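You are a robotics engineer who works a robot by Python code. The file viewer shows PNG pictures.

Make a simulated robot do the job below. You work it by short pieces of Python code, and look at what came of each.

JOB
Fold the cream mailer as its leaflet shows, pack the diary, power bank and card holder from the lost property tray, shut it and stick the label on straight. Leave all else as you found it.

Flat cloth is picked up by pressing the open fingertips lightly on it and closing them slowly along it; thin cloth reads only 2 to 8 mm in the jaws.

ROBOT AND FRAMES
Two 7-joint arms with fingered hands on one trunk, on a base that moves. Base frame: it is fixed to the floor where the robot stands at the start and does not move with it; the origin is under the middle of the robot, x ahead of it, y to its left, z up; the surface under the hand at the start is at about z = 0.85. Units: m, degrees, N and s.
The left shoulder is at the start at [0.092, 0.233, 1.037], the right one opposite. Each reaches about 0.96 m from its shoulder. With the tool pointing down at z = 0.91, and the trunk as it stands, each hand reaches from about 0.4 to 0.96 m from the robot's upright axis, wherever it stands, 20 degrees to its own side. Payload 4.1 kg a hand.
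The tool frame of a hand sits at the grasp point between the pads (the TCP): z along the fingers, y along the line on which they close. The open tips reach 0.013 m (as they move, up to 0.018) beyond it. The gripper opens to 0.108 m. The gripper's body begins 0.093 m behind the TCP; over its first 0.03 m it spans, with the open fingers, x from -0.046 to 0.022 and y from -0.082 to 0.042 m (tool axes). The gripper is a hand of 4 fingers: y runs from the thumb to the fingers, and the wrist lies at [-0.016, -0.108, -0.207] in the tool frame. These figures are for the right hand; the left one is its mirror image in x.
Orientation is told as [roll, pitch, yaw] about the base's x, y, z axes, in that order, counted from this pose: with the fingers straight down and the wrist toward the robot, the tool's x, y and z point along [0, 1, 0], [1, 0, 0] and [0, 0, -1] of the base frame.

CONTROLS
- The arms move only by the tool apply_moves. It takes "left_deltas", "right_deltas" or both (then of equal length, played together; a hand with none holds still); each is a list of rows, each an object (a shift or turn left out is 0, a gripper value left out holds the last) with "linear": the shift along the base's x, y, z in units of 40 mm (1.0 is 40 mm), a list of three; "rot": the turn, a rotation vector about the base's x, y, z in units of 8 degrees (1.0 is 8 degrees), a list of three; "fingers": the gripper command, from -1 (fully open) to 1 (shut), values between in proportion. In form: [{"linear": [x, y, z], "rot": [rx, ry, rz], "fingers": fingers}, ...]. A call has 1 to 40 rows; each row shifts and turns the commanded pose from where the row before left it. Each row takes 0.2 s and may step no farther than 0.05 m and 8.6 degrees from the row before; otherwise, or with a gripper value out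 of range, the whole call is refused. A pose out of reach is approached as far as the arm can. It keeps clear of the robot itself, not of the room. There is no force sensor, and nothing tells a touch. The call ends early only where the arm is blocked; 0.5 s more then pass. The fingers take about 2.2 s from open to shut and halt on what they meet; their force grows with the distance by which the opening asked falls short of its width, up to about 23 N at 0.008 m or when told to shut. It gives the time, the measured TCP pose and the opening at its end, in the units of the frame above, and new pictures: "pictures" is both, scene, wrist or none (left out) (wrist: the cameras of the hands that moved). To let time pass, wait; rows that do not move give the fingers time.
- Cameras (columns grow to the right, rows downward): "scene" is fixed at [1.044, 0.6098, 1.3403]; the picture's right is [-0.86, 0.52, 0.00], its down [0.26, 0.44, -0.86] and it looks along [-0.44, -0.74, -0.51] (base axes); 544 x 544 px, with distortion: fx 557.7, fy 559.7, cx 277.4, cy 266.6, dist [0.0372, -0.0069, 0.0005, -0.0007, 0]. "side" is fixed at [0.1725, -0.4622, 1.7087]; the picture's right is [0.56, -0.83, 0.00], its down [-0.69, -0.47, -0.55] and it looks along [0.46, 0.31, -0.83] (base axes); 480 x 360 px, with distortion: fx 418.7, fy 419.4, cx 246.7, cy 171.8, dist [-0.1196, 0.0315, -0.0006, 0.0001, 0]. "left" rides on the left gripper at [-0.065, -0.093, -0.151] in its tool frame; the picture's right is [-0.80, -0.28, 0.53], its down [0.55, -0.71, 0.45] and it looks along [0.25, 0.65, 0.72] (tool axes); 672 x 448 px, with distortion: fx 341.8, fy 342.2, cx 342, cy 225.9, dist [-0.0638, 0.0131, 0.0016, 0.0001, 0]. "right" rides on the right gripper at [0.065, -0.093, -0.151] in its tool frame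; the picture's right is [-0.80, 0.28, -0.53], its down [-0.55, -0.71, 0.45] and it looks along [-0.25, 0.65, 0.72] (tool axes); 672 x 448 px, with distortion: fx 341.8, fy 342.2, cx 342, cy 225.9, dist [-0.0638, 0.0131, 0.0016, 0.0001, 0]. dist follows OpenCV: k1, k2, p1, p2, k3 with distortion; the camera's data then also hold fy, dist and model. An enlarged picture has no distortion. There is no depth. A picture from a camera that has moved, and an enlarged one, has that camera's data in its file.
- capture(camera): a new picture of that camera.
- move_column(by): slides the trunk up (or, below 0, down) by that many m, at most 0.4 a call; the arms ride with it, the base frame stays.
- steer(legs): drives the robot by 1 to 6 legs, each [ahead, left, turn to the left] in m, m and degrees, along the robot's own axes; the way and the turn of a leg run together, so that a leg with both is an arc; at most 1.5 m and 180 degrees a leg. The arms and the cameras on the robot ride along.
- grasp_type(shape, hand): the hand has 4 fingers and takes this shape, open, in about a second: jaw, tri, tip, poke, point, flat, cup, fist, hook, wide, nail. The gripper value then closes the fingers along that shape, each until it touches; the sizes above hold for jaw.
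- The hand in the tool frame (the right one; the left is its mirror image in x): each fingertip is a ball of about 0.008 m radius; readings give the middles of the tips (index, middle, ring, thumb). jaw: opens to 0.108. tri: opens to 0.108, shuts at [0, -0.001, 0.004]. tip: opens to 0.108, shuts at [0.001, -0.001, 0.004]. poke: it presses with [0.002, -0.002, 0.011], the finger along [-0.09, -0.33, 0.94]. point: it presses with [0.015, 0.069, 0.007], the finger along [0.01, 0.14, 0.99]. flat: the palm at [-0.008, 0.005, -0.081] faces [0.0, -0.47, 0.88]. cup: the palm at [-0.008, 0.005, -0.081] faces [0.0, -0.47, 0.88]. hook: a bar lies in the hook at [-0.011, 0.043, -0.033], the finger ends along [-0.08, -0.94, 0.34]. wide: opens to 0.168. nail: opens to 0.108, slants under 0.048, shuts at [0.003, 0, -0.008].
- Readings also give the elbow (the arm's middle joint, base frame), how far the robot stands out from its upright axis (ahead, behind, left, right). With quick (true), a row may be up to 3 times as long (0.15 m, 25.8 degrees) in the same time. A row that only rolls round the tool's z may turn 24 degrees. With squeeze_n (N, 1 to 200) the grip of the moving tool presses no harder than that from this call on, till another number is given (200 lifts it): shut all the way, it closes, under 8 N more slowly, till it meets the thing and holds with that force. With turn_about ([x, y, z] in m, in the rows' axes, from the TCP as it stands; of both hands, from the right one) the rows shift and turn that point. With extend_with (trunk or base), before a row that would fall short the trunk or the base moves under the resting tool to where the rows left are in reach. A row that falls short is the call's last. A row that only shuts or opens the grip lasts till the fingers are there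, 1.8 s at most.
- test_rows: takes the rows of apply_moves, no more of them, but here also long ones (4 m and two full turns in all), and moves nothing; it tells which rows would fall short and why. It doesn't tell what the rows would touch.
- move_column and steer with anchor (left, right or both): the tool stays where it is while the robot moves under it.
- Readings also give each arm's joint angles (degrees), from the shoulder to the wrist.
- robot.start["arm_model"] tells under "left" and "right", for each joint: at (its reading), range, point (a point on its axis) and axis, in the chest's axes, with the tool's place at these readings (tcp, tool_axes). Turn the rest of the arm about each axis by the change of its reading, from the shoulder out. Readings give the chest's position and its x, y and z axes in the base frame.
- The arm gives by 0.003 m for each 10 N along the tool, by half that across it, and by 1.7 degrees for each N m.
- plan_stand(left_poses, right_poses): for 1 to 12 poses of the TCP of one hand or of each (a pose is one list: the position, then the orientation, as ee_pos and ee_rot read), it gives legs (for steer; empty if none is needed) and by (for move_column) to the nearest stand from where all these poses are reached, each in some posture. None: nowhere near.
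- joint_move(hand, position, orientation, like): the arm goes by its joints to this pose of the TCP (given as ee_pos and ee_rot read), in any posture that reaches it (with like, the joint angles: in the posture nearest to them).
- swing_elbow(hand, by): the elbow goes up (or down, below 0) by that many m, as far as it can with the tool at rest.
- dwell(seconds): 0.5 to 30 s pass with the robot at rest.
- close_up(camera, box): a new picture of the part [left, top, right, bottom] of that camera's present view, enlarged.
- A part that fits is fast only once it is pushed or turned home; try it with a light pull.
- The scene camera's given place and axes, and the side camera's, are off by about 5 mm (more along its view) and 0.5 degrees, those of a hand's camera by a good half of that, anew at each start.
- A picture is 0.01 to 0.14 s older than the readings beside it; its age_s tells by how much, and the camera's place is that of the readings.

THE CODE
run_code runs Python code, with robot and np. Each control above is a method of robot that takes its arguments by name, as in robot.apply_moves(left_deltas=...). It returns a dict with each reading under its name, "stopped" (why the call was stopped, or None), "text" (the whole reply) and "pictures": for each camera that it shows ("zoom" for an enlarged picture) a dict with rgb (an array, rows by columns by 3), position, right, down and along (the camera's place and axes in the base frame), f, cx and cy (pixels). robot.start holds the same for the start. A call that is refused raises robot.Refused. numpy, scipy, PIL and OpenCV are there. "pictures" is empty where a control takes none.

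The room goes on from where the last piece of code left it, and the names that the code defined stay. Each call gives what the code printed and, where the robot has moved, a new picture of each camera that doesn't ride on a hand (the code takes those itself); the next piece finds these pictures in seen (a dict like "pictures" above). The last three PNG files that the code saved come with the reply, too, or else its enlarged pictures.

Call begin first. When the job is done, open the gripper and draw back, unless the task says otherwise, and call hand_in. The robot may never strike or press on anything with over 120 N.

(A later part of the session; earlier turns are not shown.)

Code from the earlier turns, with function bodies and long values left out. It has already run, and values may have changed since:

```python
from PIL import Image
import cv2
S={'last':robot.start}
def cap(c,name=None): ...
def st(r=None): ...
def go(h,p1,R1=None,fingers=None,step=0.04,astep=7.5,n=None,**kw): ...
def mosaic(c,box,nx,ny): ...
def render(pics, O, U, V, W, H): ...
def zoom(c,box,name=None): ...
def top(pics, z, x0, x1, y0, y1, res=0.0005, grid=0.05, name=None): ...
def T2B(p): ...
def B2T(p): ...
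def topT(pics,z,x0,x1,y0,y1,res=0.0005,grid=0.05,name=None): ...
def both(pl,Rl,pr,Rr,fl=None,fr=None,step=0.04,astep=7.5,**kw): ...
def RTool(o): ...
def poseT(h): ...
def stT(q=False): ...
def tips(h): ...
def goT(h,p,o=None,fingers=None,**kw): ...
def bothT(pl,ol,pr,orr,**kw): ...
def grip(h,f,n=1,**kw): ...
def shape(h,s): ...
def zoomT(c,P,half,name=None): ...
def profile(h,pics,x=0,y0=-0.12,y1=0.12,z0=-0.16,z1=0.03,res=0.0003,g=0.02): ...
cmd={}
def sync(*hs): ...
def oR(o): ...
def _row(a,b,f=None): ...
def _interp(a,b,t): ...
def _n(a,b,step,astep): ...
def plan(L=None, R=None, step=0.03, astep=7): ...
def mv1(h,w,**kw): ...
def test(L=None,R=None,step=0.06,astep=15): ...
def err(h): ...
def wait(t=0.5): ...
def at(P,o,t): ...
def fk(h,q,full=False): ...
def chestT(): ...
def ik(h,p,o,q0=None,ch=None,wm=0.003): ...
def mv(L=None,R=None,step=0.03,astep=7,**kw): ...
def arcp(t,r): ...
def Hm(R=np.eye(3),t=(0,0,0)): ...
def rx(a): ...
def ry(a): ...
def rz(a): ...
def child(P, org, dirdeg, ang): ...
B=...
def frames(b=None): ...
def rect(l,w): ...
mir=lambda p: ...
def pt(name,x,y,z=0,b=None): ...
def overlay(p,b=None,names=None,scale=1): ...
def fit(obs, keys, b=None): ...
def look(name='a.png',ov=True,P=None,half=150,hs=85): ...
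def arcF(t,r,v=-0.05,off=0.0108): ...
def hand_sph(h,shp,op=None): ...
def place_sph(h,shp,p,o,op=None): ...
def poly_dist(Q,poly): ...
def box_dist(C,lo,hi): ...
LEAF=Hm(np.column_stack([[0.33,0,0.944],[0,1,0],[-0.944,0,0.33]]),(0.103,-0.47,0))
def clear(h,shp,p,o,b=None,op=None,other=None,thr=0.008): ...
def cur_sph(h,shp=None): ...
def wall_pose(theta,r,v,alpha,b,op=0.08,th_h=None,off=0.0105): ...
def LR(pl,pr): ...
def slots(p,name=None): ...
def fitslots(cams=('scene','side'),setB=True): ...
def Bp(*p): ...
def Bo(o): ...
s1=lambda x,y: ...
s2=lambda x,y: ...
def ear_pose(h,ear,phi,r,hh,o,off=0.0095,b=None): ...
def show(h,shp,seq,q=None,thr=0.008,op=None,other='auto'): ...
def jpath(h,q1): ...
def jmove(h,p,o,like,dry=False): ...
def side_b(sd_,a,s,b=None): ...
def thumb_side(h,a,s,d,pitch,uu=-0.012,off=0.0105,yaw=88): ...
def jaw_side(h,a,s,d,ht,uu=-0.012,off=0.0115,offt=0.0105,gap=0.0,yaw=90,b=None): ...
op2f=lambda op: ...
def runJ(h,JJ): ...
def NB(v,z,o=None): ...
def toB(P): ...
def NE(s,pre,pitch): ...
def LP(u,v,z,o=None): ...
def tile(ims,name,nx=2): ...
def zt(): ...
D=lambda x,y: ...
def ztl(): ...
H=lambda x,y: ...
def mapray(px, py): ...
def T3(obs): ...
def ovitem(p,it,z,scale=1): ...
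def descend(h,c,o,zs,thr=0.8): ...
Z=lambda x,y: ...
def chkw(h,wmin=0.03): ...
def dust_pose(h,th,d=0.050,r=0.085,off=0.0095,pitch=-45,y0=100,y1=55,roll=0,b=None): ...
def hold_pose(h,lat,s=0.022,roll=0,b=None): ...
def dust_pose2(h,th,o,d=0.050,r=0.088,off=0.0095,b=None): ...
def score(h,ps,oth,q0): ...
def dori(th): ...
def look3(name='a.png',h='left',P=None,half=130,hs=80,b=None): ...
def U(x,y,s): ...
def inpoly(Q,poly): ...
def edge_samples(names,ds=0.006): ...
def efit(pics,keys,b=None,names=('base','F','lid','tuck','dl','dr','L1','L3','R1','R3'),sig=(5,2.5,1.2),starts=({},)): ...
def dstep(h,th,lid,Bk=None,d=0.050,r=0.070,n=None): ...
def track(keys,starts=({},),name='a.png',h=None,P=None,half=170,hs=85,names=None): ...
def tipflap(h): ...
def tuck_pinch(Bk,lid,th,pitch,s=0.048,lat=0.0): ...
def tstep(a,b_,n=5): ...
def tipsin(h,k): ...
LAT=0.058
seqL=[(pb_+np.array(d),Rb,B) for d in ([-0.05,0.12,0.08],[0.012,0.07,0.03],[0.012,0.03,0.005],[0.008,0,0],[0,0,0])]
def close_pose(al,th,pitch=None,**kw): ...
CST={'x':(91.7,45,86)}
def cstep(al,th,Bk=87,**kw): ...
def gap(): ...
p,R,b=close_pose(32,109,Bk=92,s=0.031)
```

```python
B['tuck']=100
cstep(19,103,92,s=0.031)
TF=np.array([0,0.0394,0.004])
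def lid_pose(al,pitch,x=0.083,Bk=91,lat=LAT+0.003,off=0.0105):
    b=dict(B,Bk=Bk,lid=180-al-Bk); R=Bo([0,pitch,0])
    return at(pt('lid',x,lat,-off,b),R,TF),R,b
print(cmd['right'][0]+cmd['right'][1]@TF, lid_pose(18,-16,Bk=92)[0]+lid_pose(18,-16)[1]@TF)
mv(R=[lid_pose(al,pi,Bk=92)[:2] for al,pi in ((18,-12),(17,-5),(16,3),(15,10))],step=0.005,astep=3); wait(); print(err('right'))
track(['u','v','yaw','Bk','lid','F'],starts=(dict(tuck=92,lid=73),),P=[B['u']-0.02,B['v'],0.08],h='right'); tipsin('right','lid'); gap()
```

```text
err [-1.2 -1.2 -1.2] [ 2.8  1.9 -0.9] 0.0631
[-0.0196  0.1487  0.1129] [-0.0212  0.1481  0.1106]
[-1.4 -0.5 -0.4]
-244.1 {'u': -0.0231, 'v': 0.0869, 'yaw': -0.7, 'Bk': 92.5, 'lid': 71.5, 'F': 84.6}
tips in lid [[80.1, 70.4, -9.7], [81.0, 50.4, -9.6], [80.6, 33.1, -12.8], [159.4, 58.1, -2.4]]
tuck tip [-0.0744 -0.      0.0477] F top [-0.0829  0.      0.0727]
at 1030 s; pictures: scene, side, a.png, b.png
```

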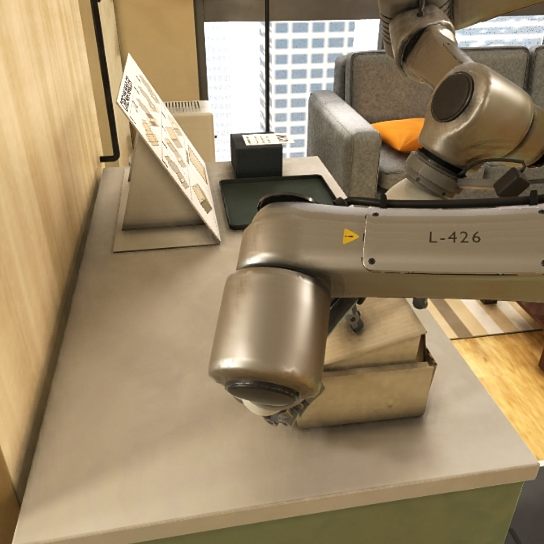

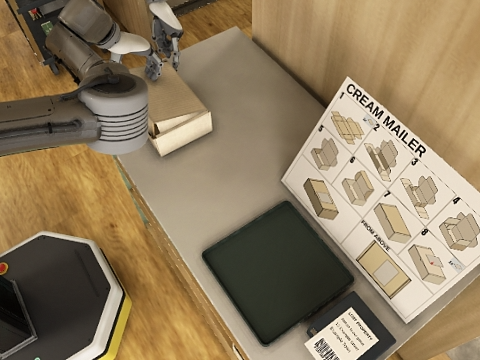

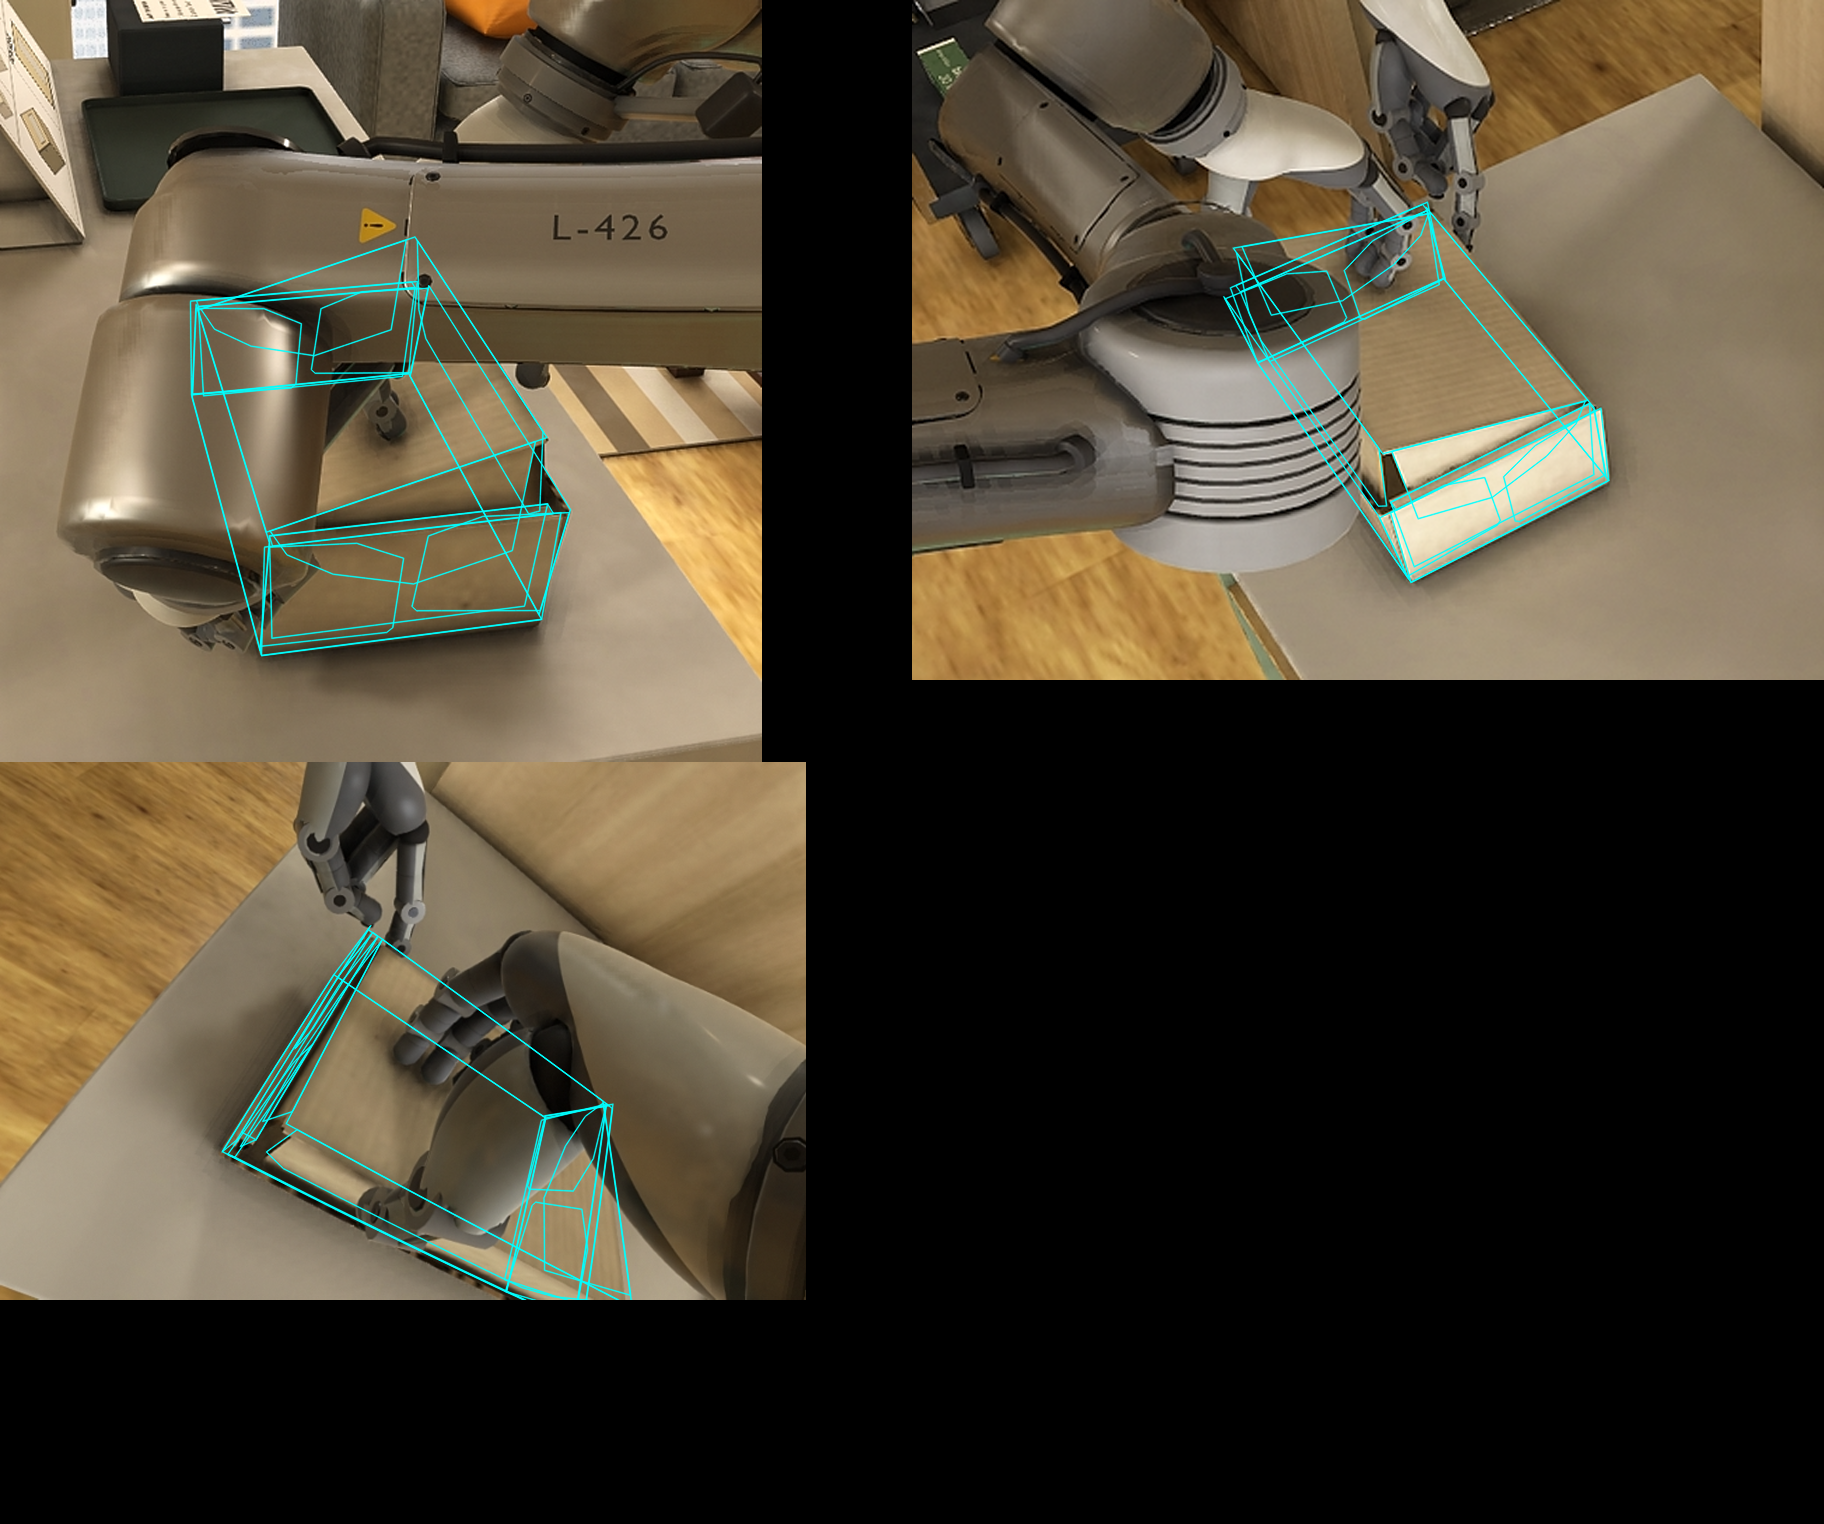

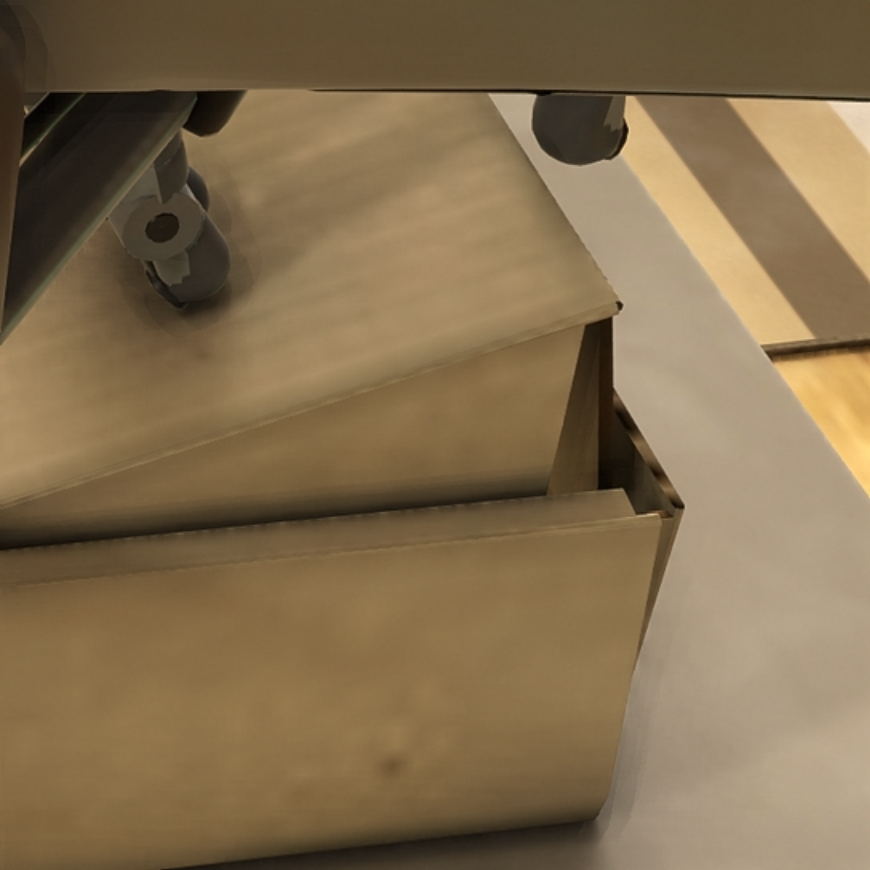

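```python
mv(L=[(s[0],s[1]) for s in seqL[:4][::-1]],step=0.015)
mv(L=[([-0.17,0.42,0.2],[0,0,-25])],step=0.035); wait()
B['tuck']=93
mv(R=[lid_pose(al,10,Bk=92)[:2] for al in (12,9,6,4)],step=0.003,astep=3); wait(); print(err('right'))
track(['u','v','yaw','Bk','lid','F'],starts=(dict(lid=84),),P=[B['u']-0.0,B['v'],0.06],half=130); tipsin('right','lid'); gap()
```

```text
[ 0.2 -0.4 -1.1]
-330.3 {'u': -0.0236, 'v': 0.0875, 'yaw': -1.1, 'Bk': 92.4, 'lid': 83.3, 'F': 86.5}
tips in lid [[82.3, 68.8, -8.2], [83.7, 49.9, -8.4], [81.1, 32.2, -12.4], [160.9, 55.6, -18.1]]
tuck tip [-0.0742 -0.      0.0181] F top [-0.0805 -0.      0.0729]
at 1039 s; pictures: scene, side, a.png, b.png
```

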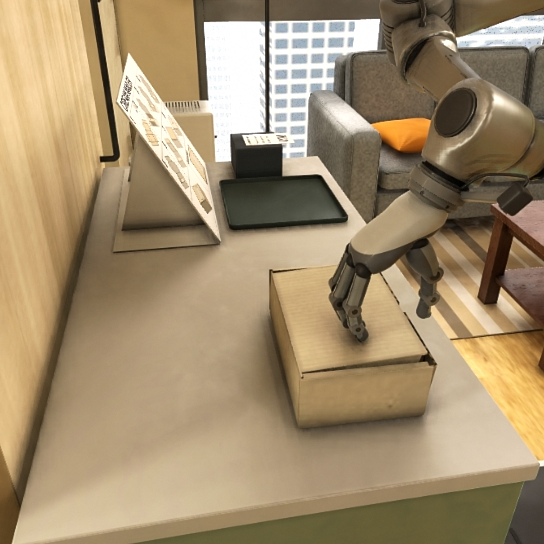

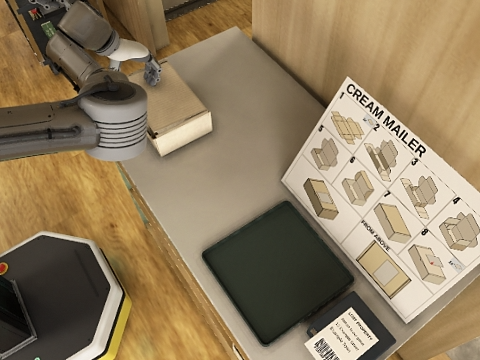

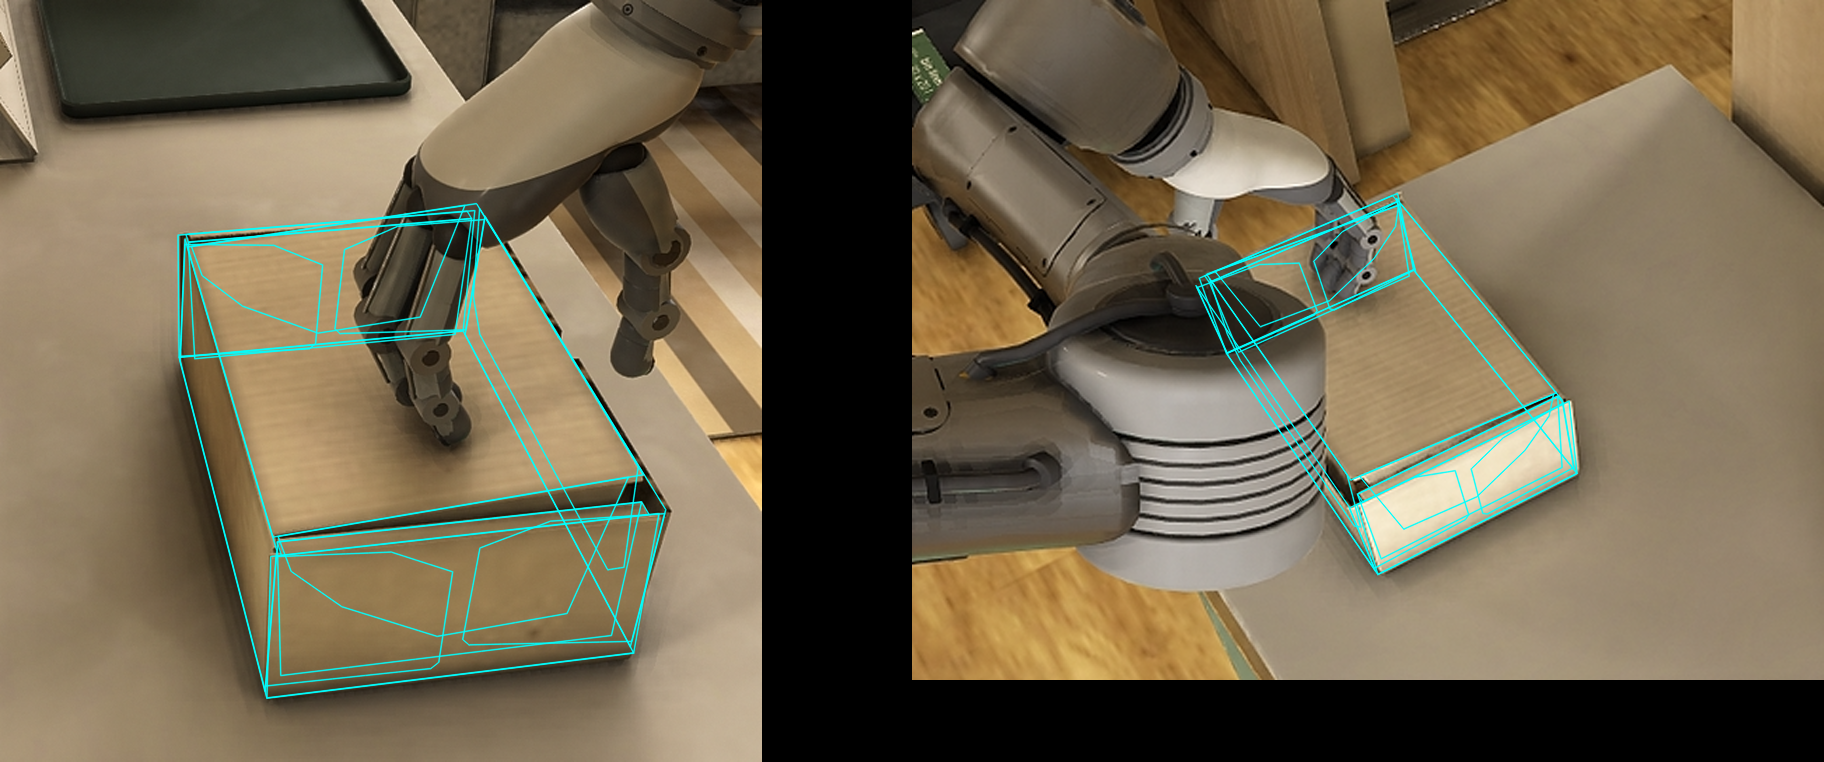

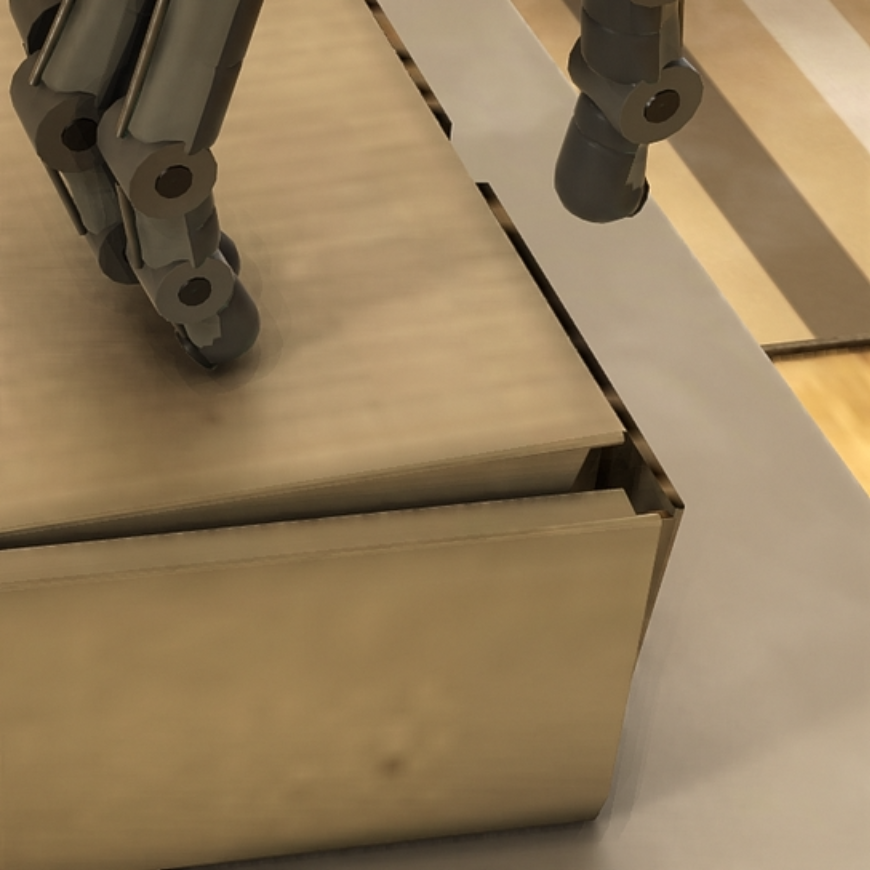

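```python
for al in (2,0,-1.5,-3):
    mv(R=[lid_pose(al,10,Bk=92)[:2]],step=0.003); wait(); e=err('right'); print(al,e,tips('right')[:2,2])
    if e[2]>2.5: break
track(['u','v','yaw','Bk','lid','F'],starts=(dict(lid=88),),P=[B['u']-0.0,B['v'],0.06],half=130); tipsin('right','lid'); gap()
```

```text
2 [-0.1  0.2  0.2] [0.0886 0.089 ]
0 [-0.1 -1.3  0.7] [0.0851 0.0867]
-1.5 [-1.7 -0.4 -0.1] [0.0826 0.0838]
-3 [ 1.  -0.5  1.4] [0.0823 0.0832]
-354.5 {'u': -0.0236, 'v': 0.0877, 'yaw': -1.0, 'Bk': 92.3, 'lid': 89.3, 'F': 84.7}
tips in lid [[81.7, 69.0, -9.6], [81.5, 50.0, -10.5], [80.3, 32.6, -13.3], [158.9, 56.7, -26.8]]
tuck tip [-0.0676  0.      0.0031] F top [-0.0828  0.      0.0727]
at 1044 s; pictures: scene, side, a.png, b.png
```

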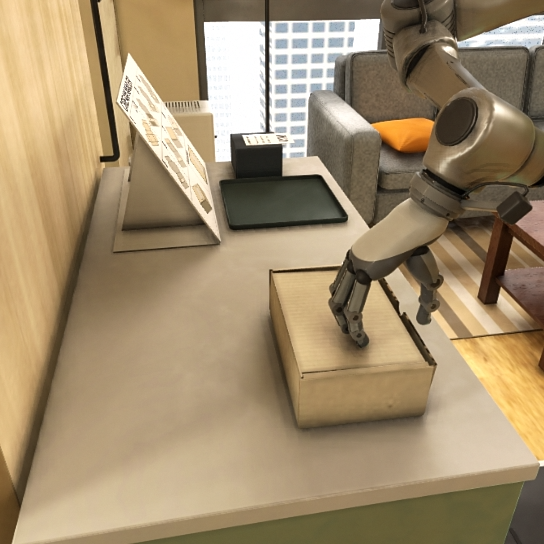

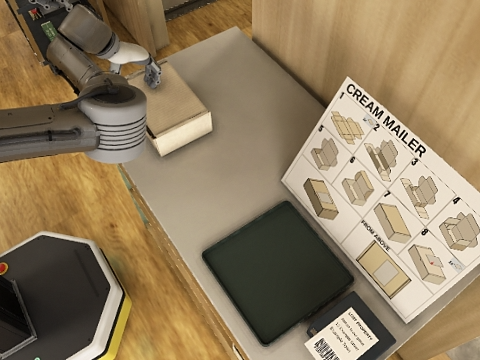

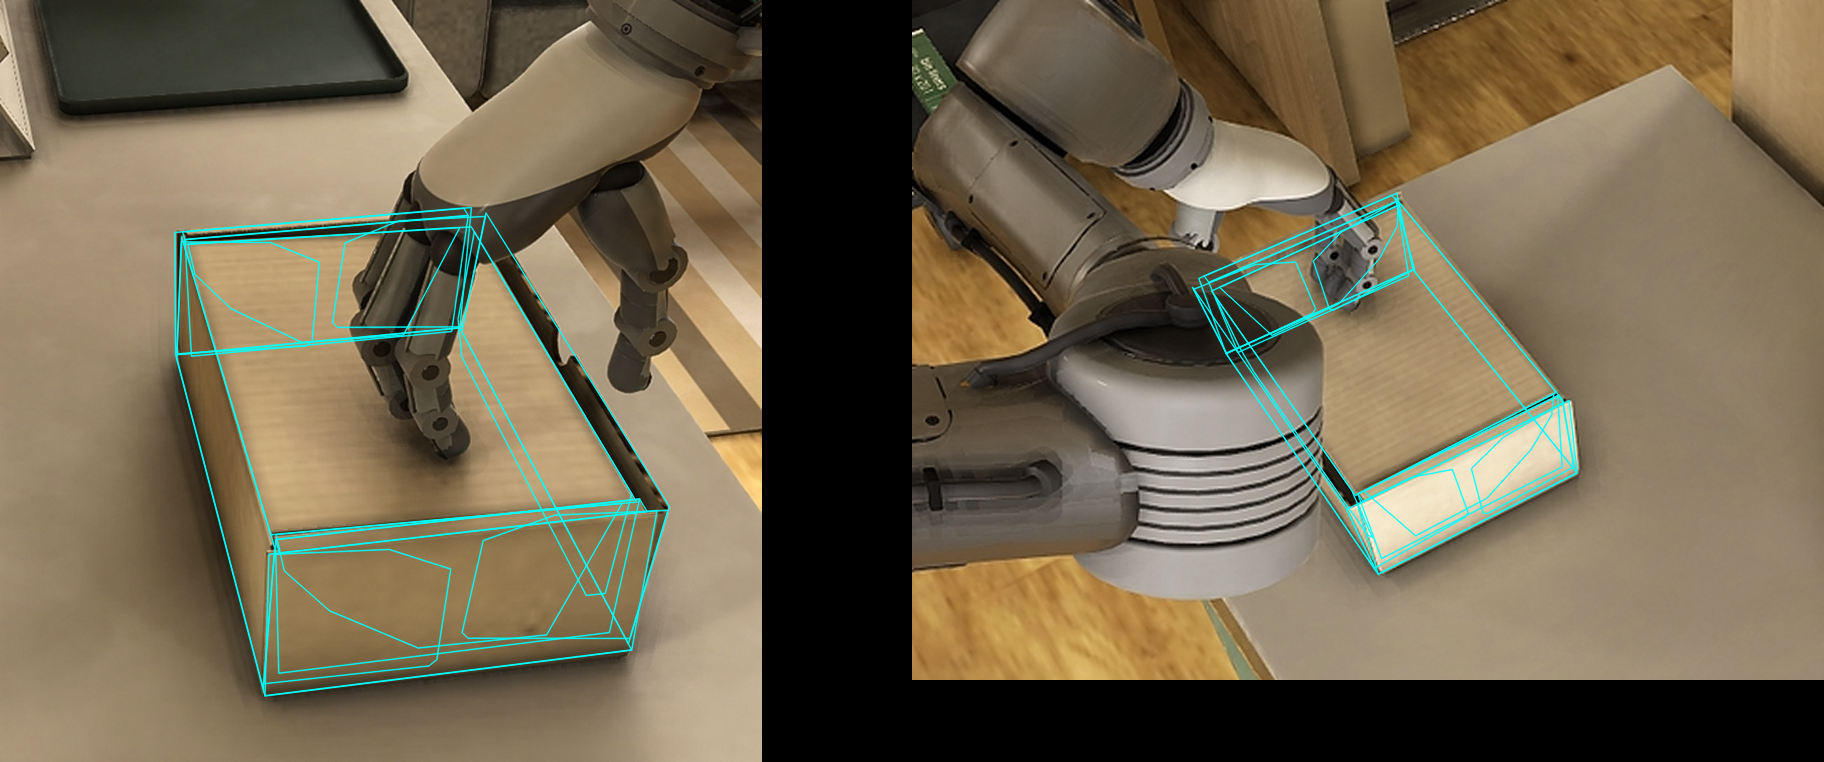

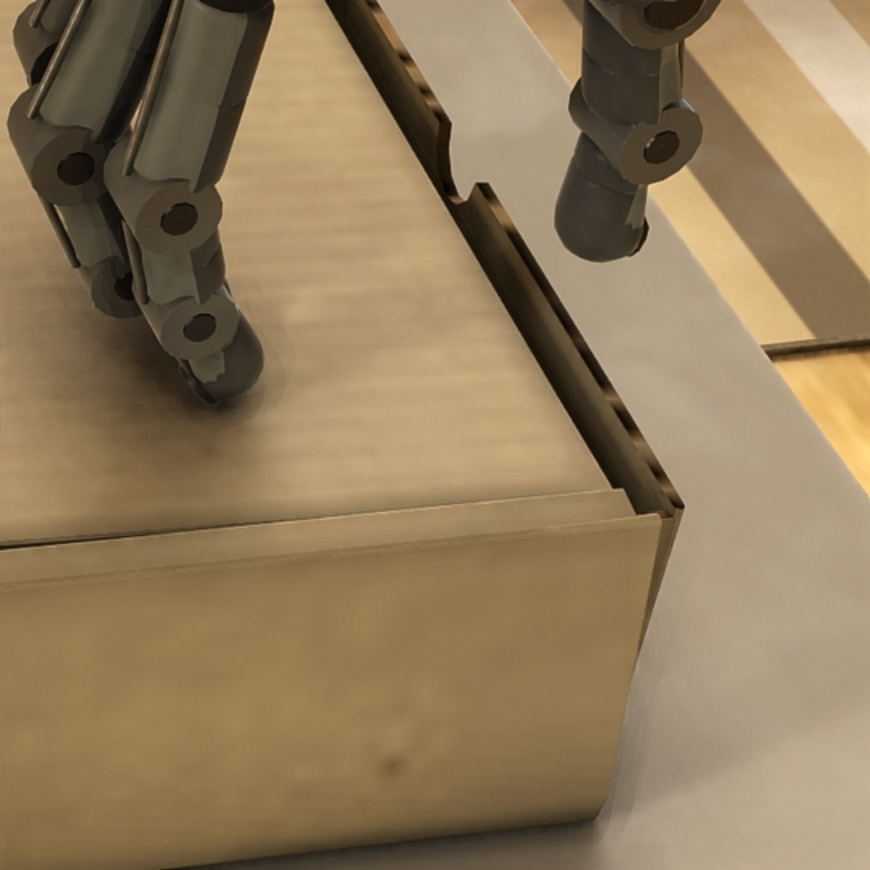

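```python
wait(3)
mv(R=[lid_pose(al,10,Bk=92)[:2] for al in (0,3,6,10)],step=0.002); wait(2)
track(['u','v','yaw','Bk','lid','F'],starts=(dict(lid=88),dict(lid=82)),P=[B['u']-0.0,B['v'],0.06],half=130); tipsin('right','lid'); gap()
```

```text
-373.6 {'u': -0.0239, 'v': 0.0864, 'yaw': -1.2, 'Bk': 91.8, 'lid': 89.3, 'F': 84.6}
tips in lid [[79.3, 69.3, -25.3], [80.3, 51.6, -25.7], [79.0, 34.2, -28.5], [157.7, 58.1, -41.8]]
tuck tip [-0.0675 -0.      0.0043] F top [-0.0828  0.      0.0727]
at 1052 s; pictures: scene, side, a.png, b.png
```

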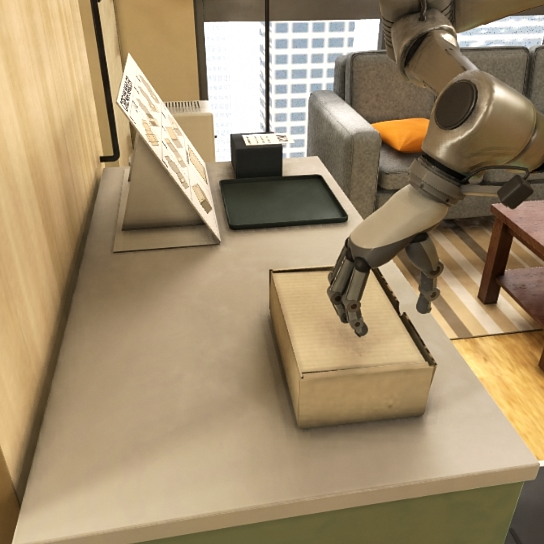

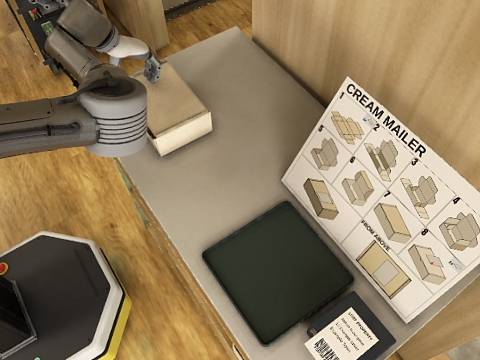

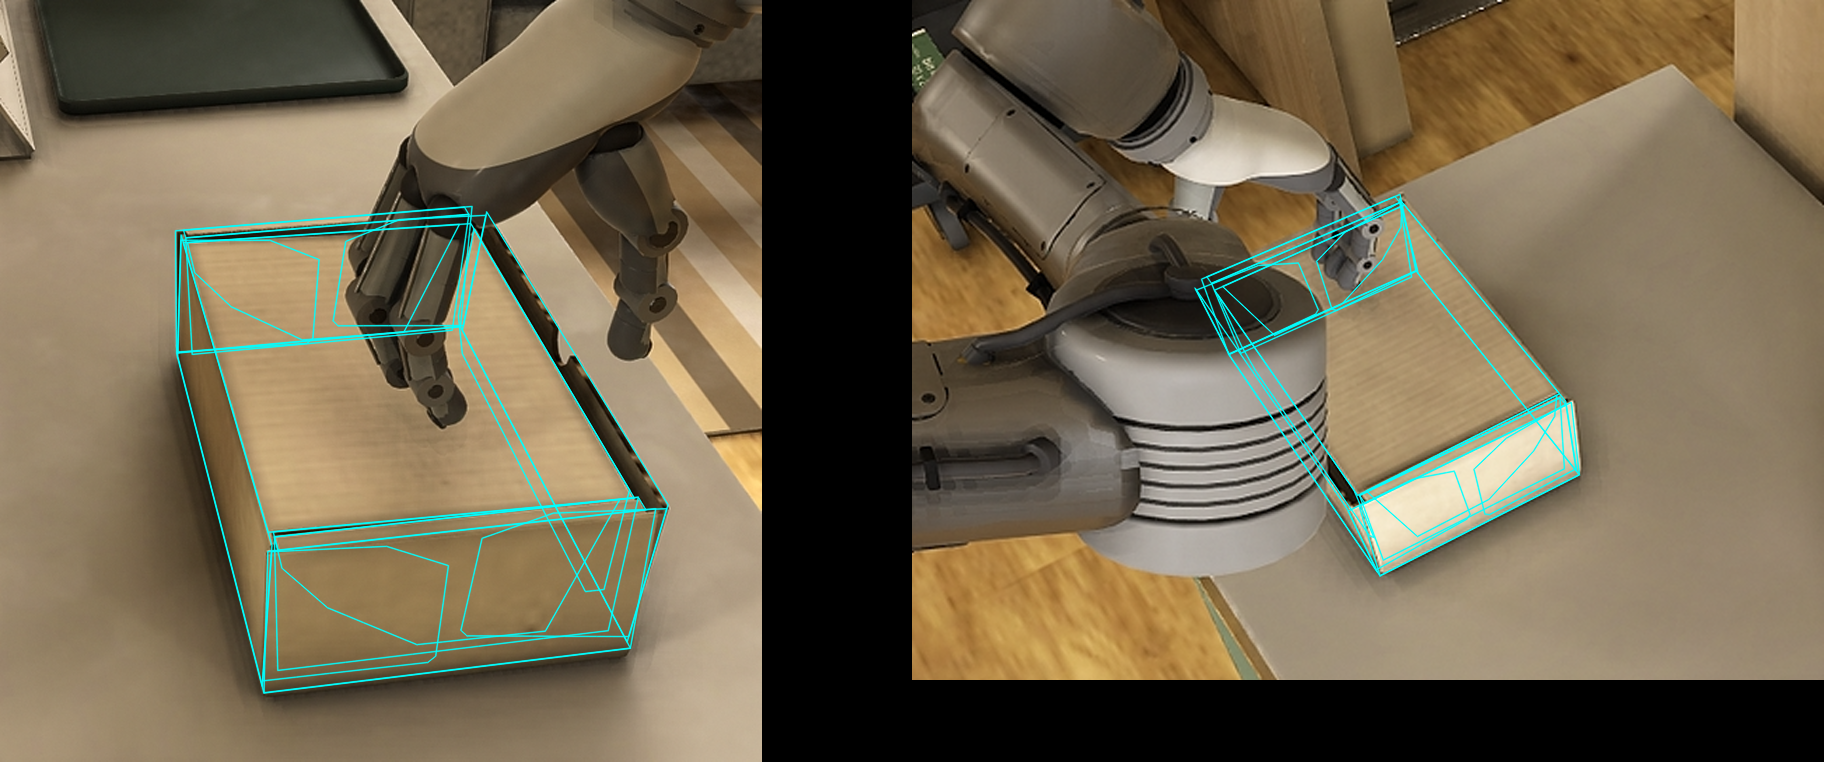

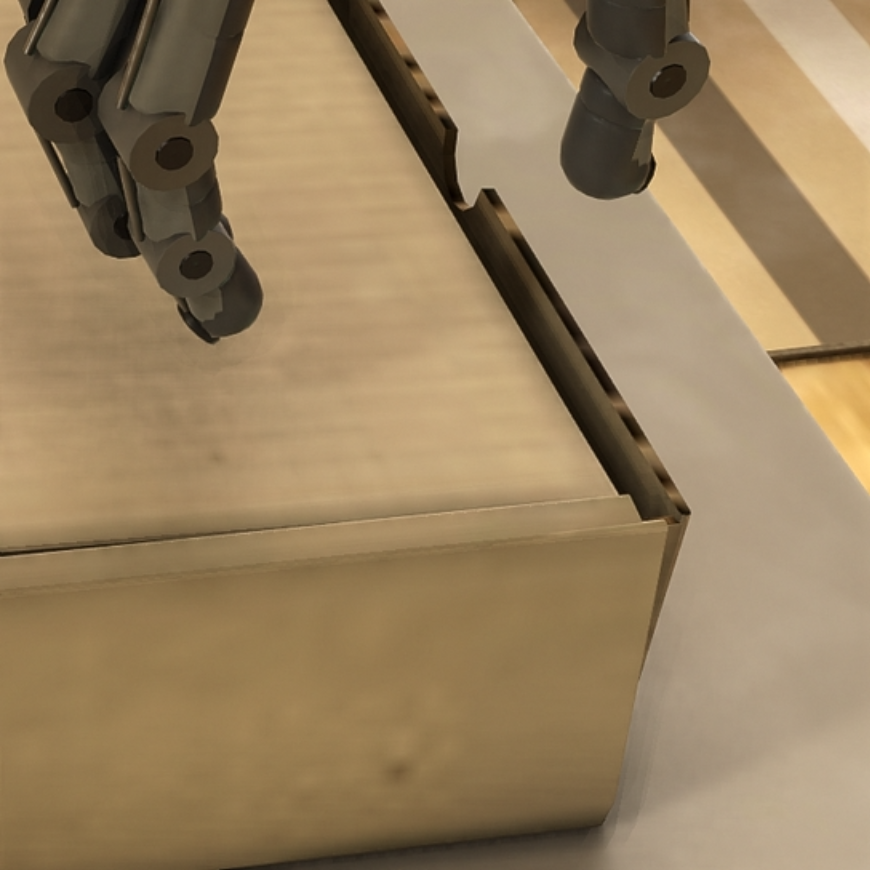

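```python
B['tuck']=88
mv(R=[([-0.06,0.10,0.17],[0,0,0]),([-0.10,-0.15,0.20],[0,-10,0])],step=0.035); wait()
zl=zoomT('side',[-0.05,-0.62,0.07],50); zs=zoomT('scene',[-0.06,-0.62,0.06],38)
tile([cv2.resize(zl['rgb'],None,fx=2,fy=2,interpolation=cv2.INTER_CUBIC),cv2.resize(zs['rgb'],None,fx=1.6,fy=1.6,interpolation=cv2.INTER_CUBIC)],'a.png',2)
stT(1)
```

```text
left [-0.1705  0.4192  0.1993] [ -0.1   0.3 -24.8] w 0.1038 point ('q', [21.7, 87.8, -43.2, 141.0, 43.8, -49.0, 49.2], 'el', array([-0.5 ,  0.72,  0.46]))
right [-0.1003 -0.1499  0.1992] [-0.2 -9.8 -0.1] w 0.0637 jaw ('q', [58.4, 76.6, -87.5, 137.2, 13.5, -66.7, 98.3], 'el', array([-0.38, -0.47,  0.47]))
at 1055 s; pictures: scene, side, a.png
```

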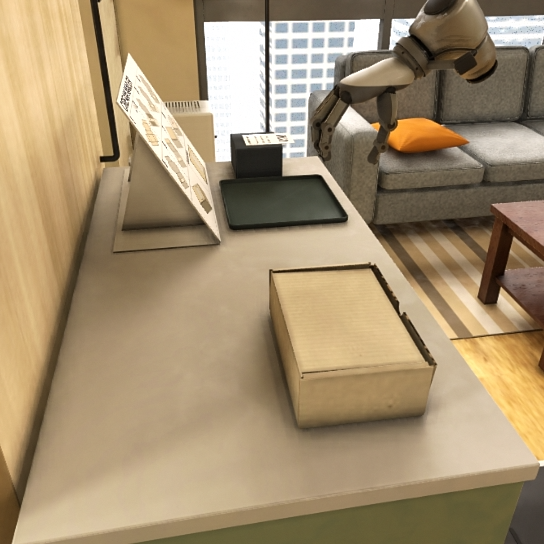

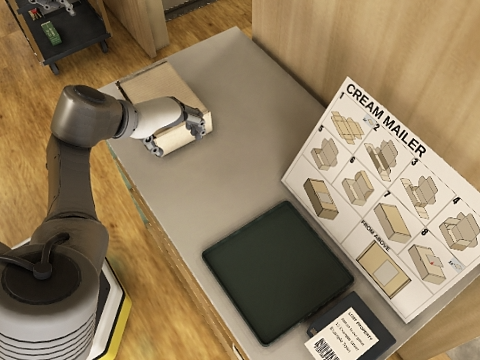

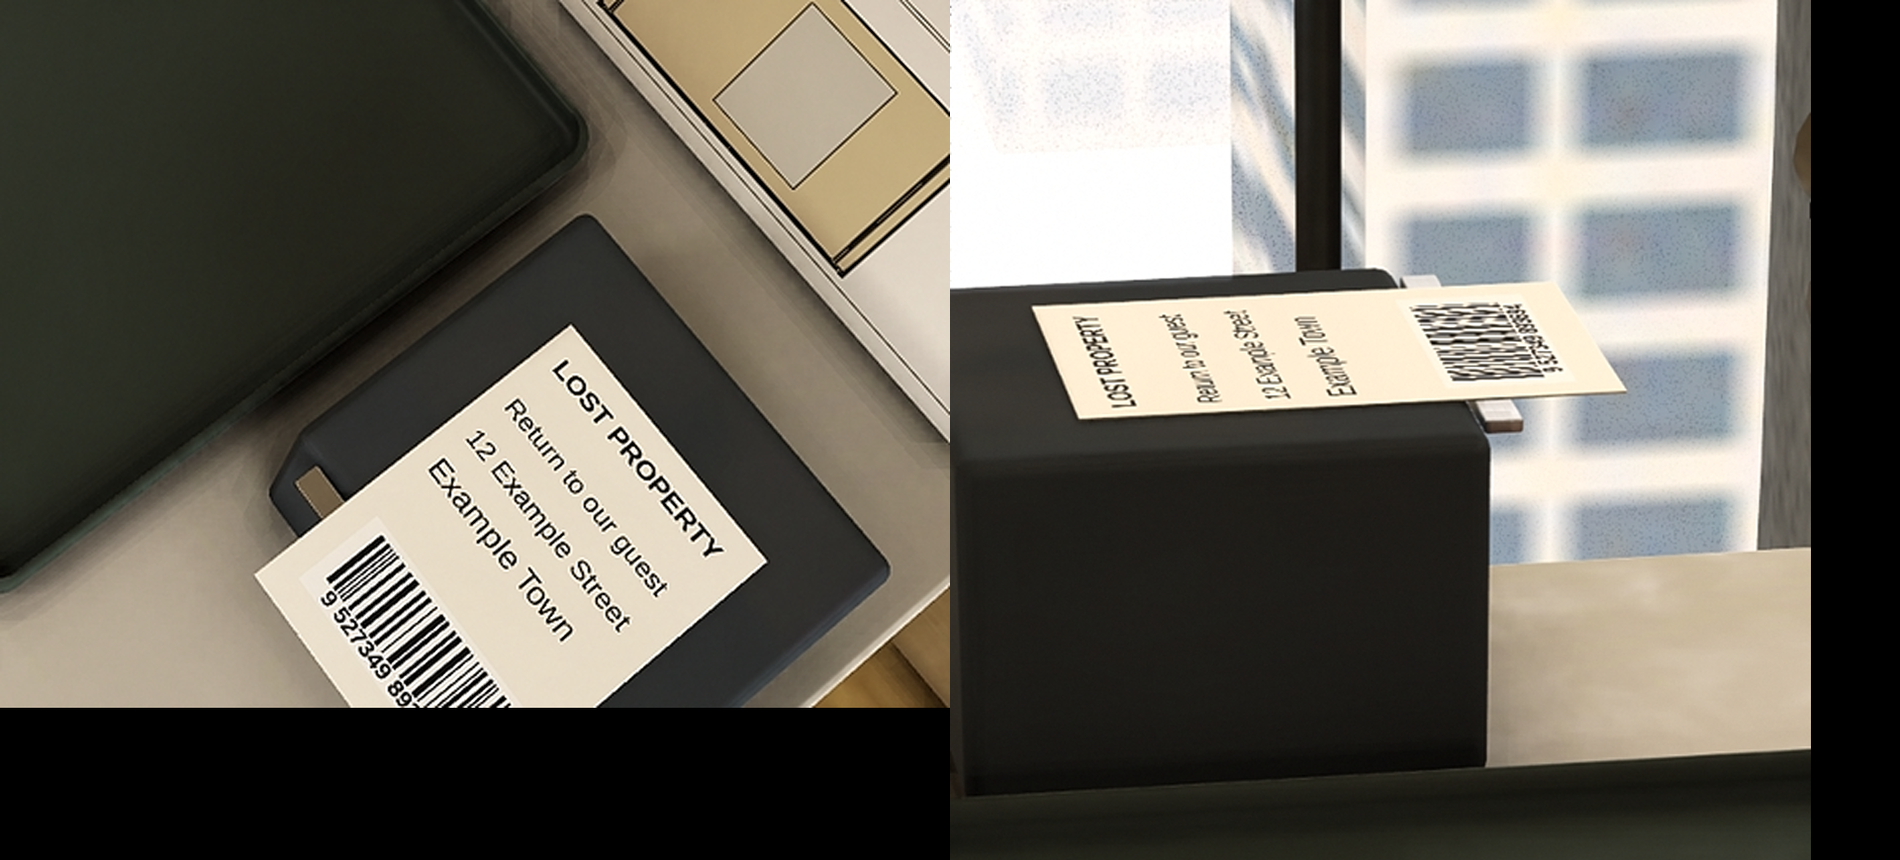

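View leaflet.png

```text
The path leaflet.png is not an absolute path, it should start with `/`. Maybe you meant /leaflet.png?
```

```python
print(LEAF.round(3))
zf=zoom('side',[345,215,425,310]) 
zf=zoom('side',[335,225,435,300])
M=LEAF
ex,ey,o0=M[:3,0],M[:3,1],M[:3,3]
Image.open('leaflet.png').save('l.png')
Image.fromarray(cv2.resize(zf['rgb'],None,fx=2.5,fy=2.5,interpolation=cv2.INTER_CUBIC)).save('a.png')
```

```text
[[ 0.33   0.    -0.944  0.103]
 [ 0.     1.     0.    -0.47 ]
 [ 0.944  0.     0.33   0.   ]
 [ 0.     0.     0.     1.   ]]
at 1055 s; pictures: l.png, a.png
```

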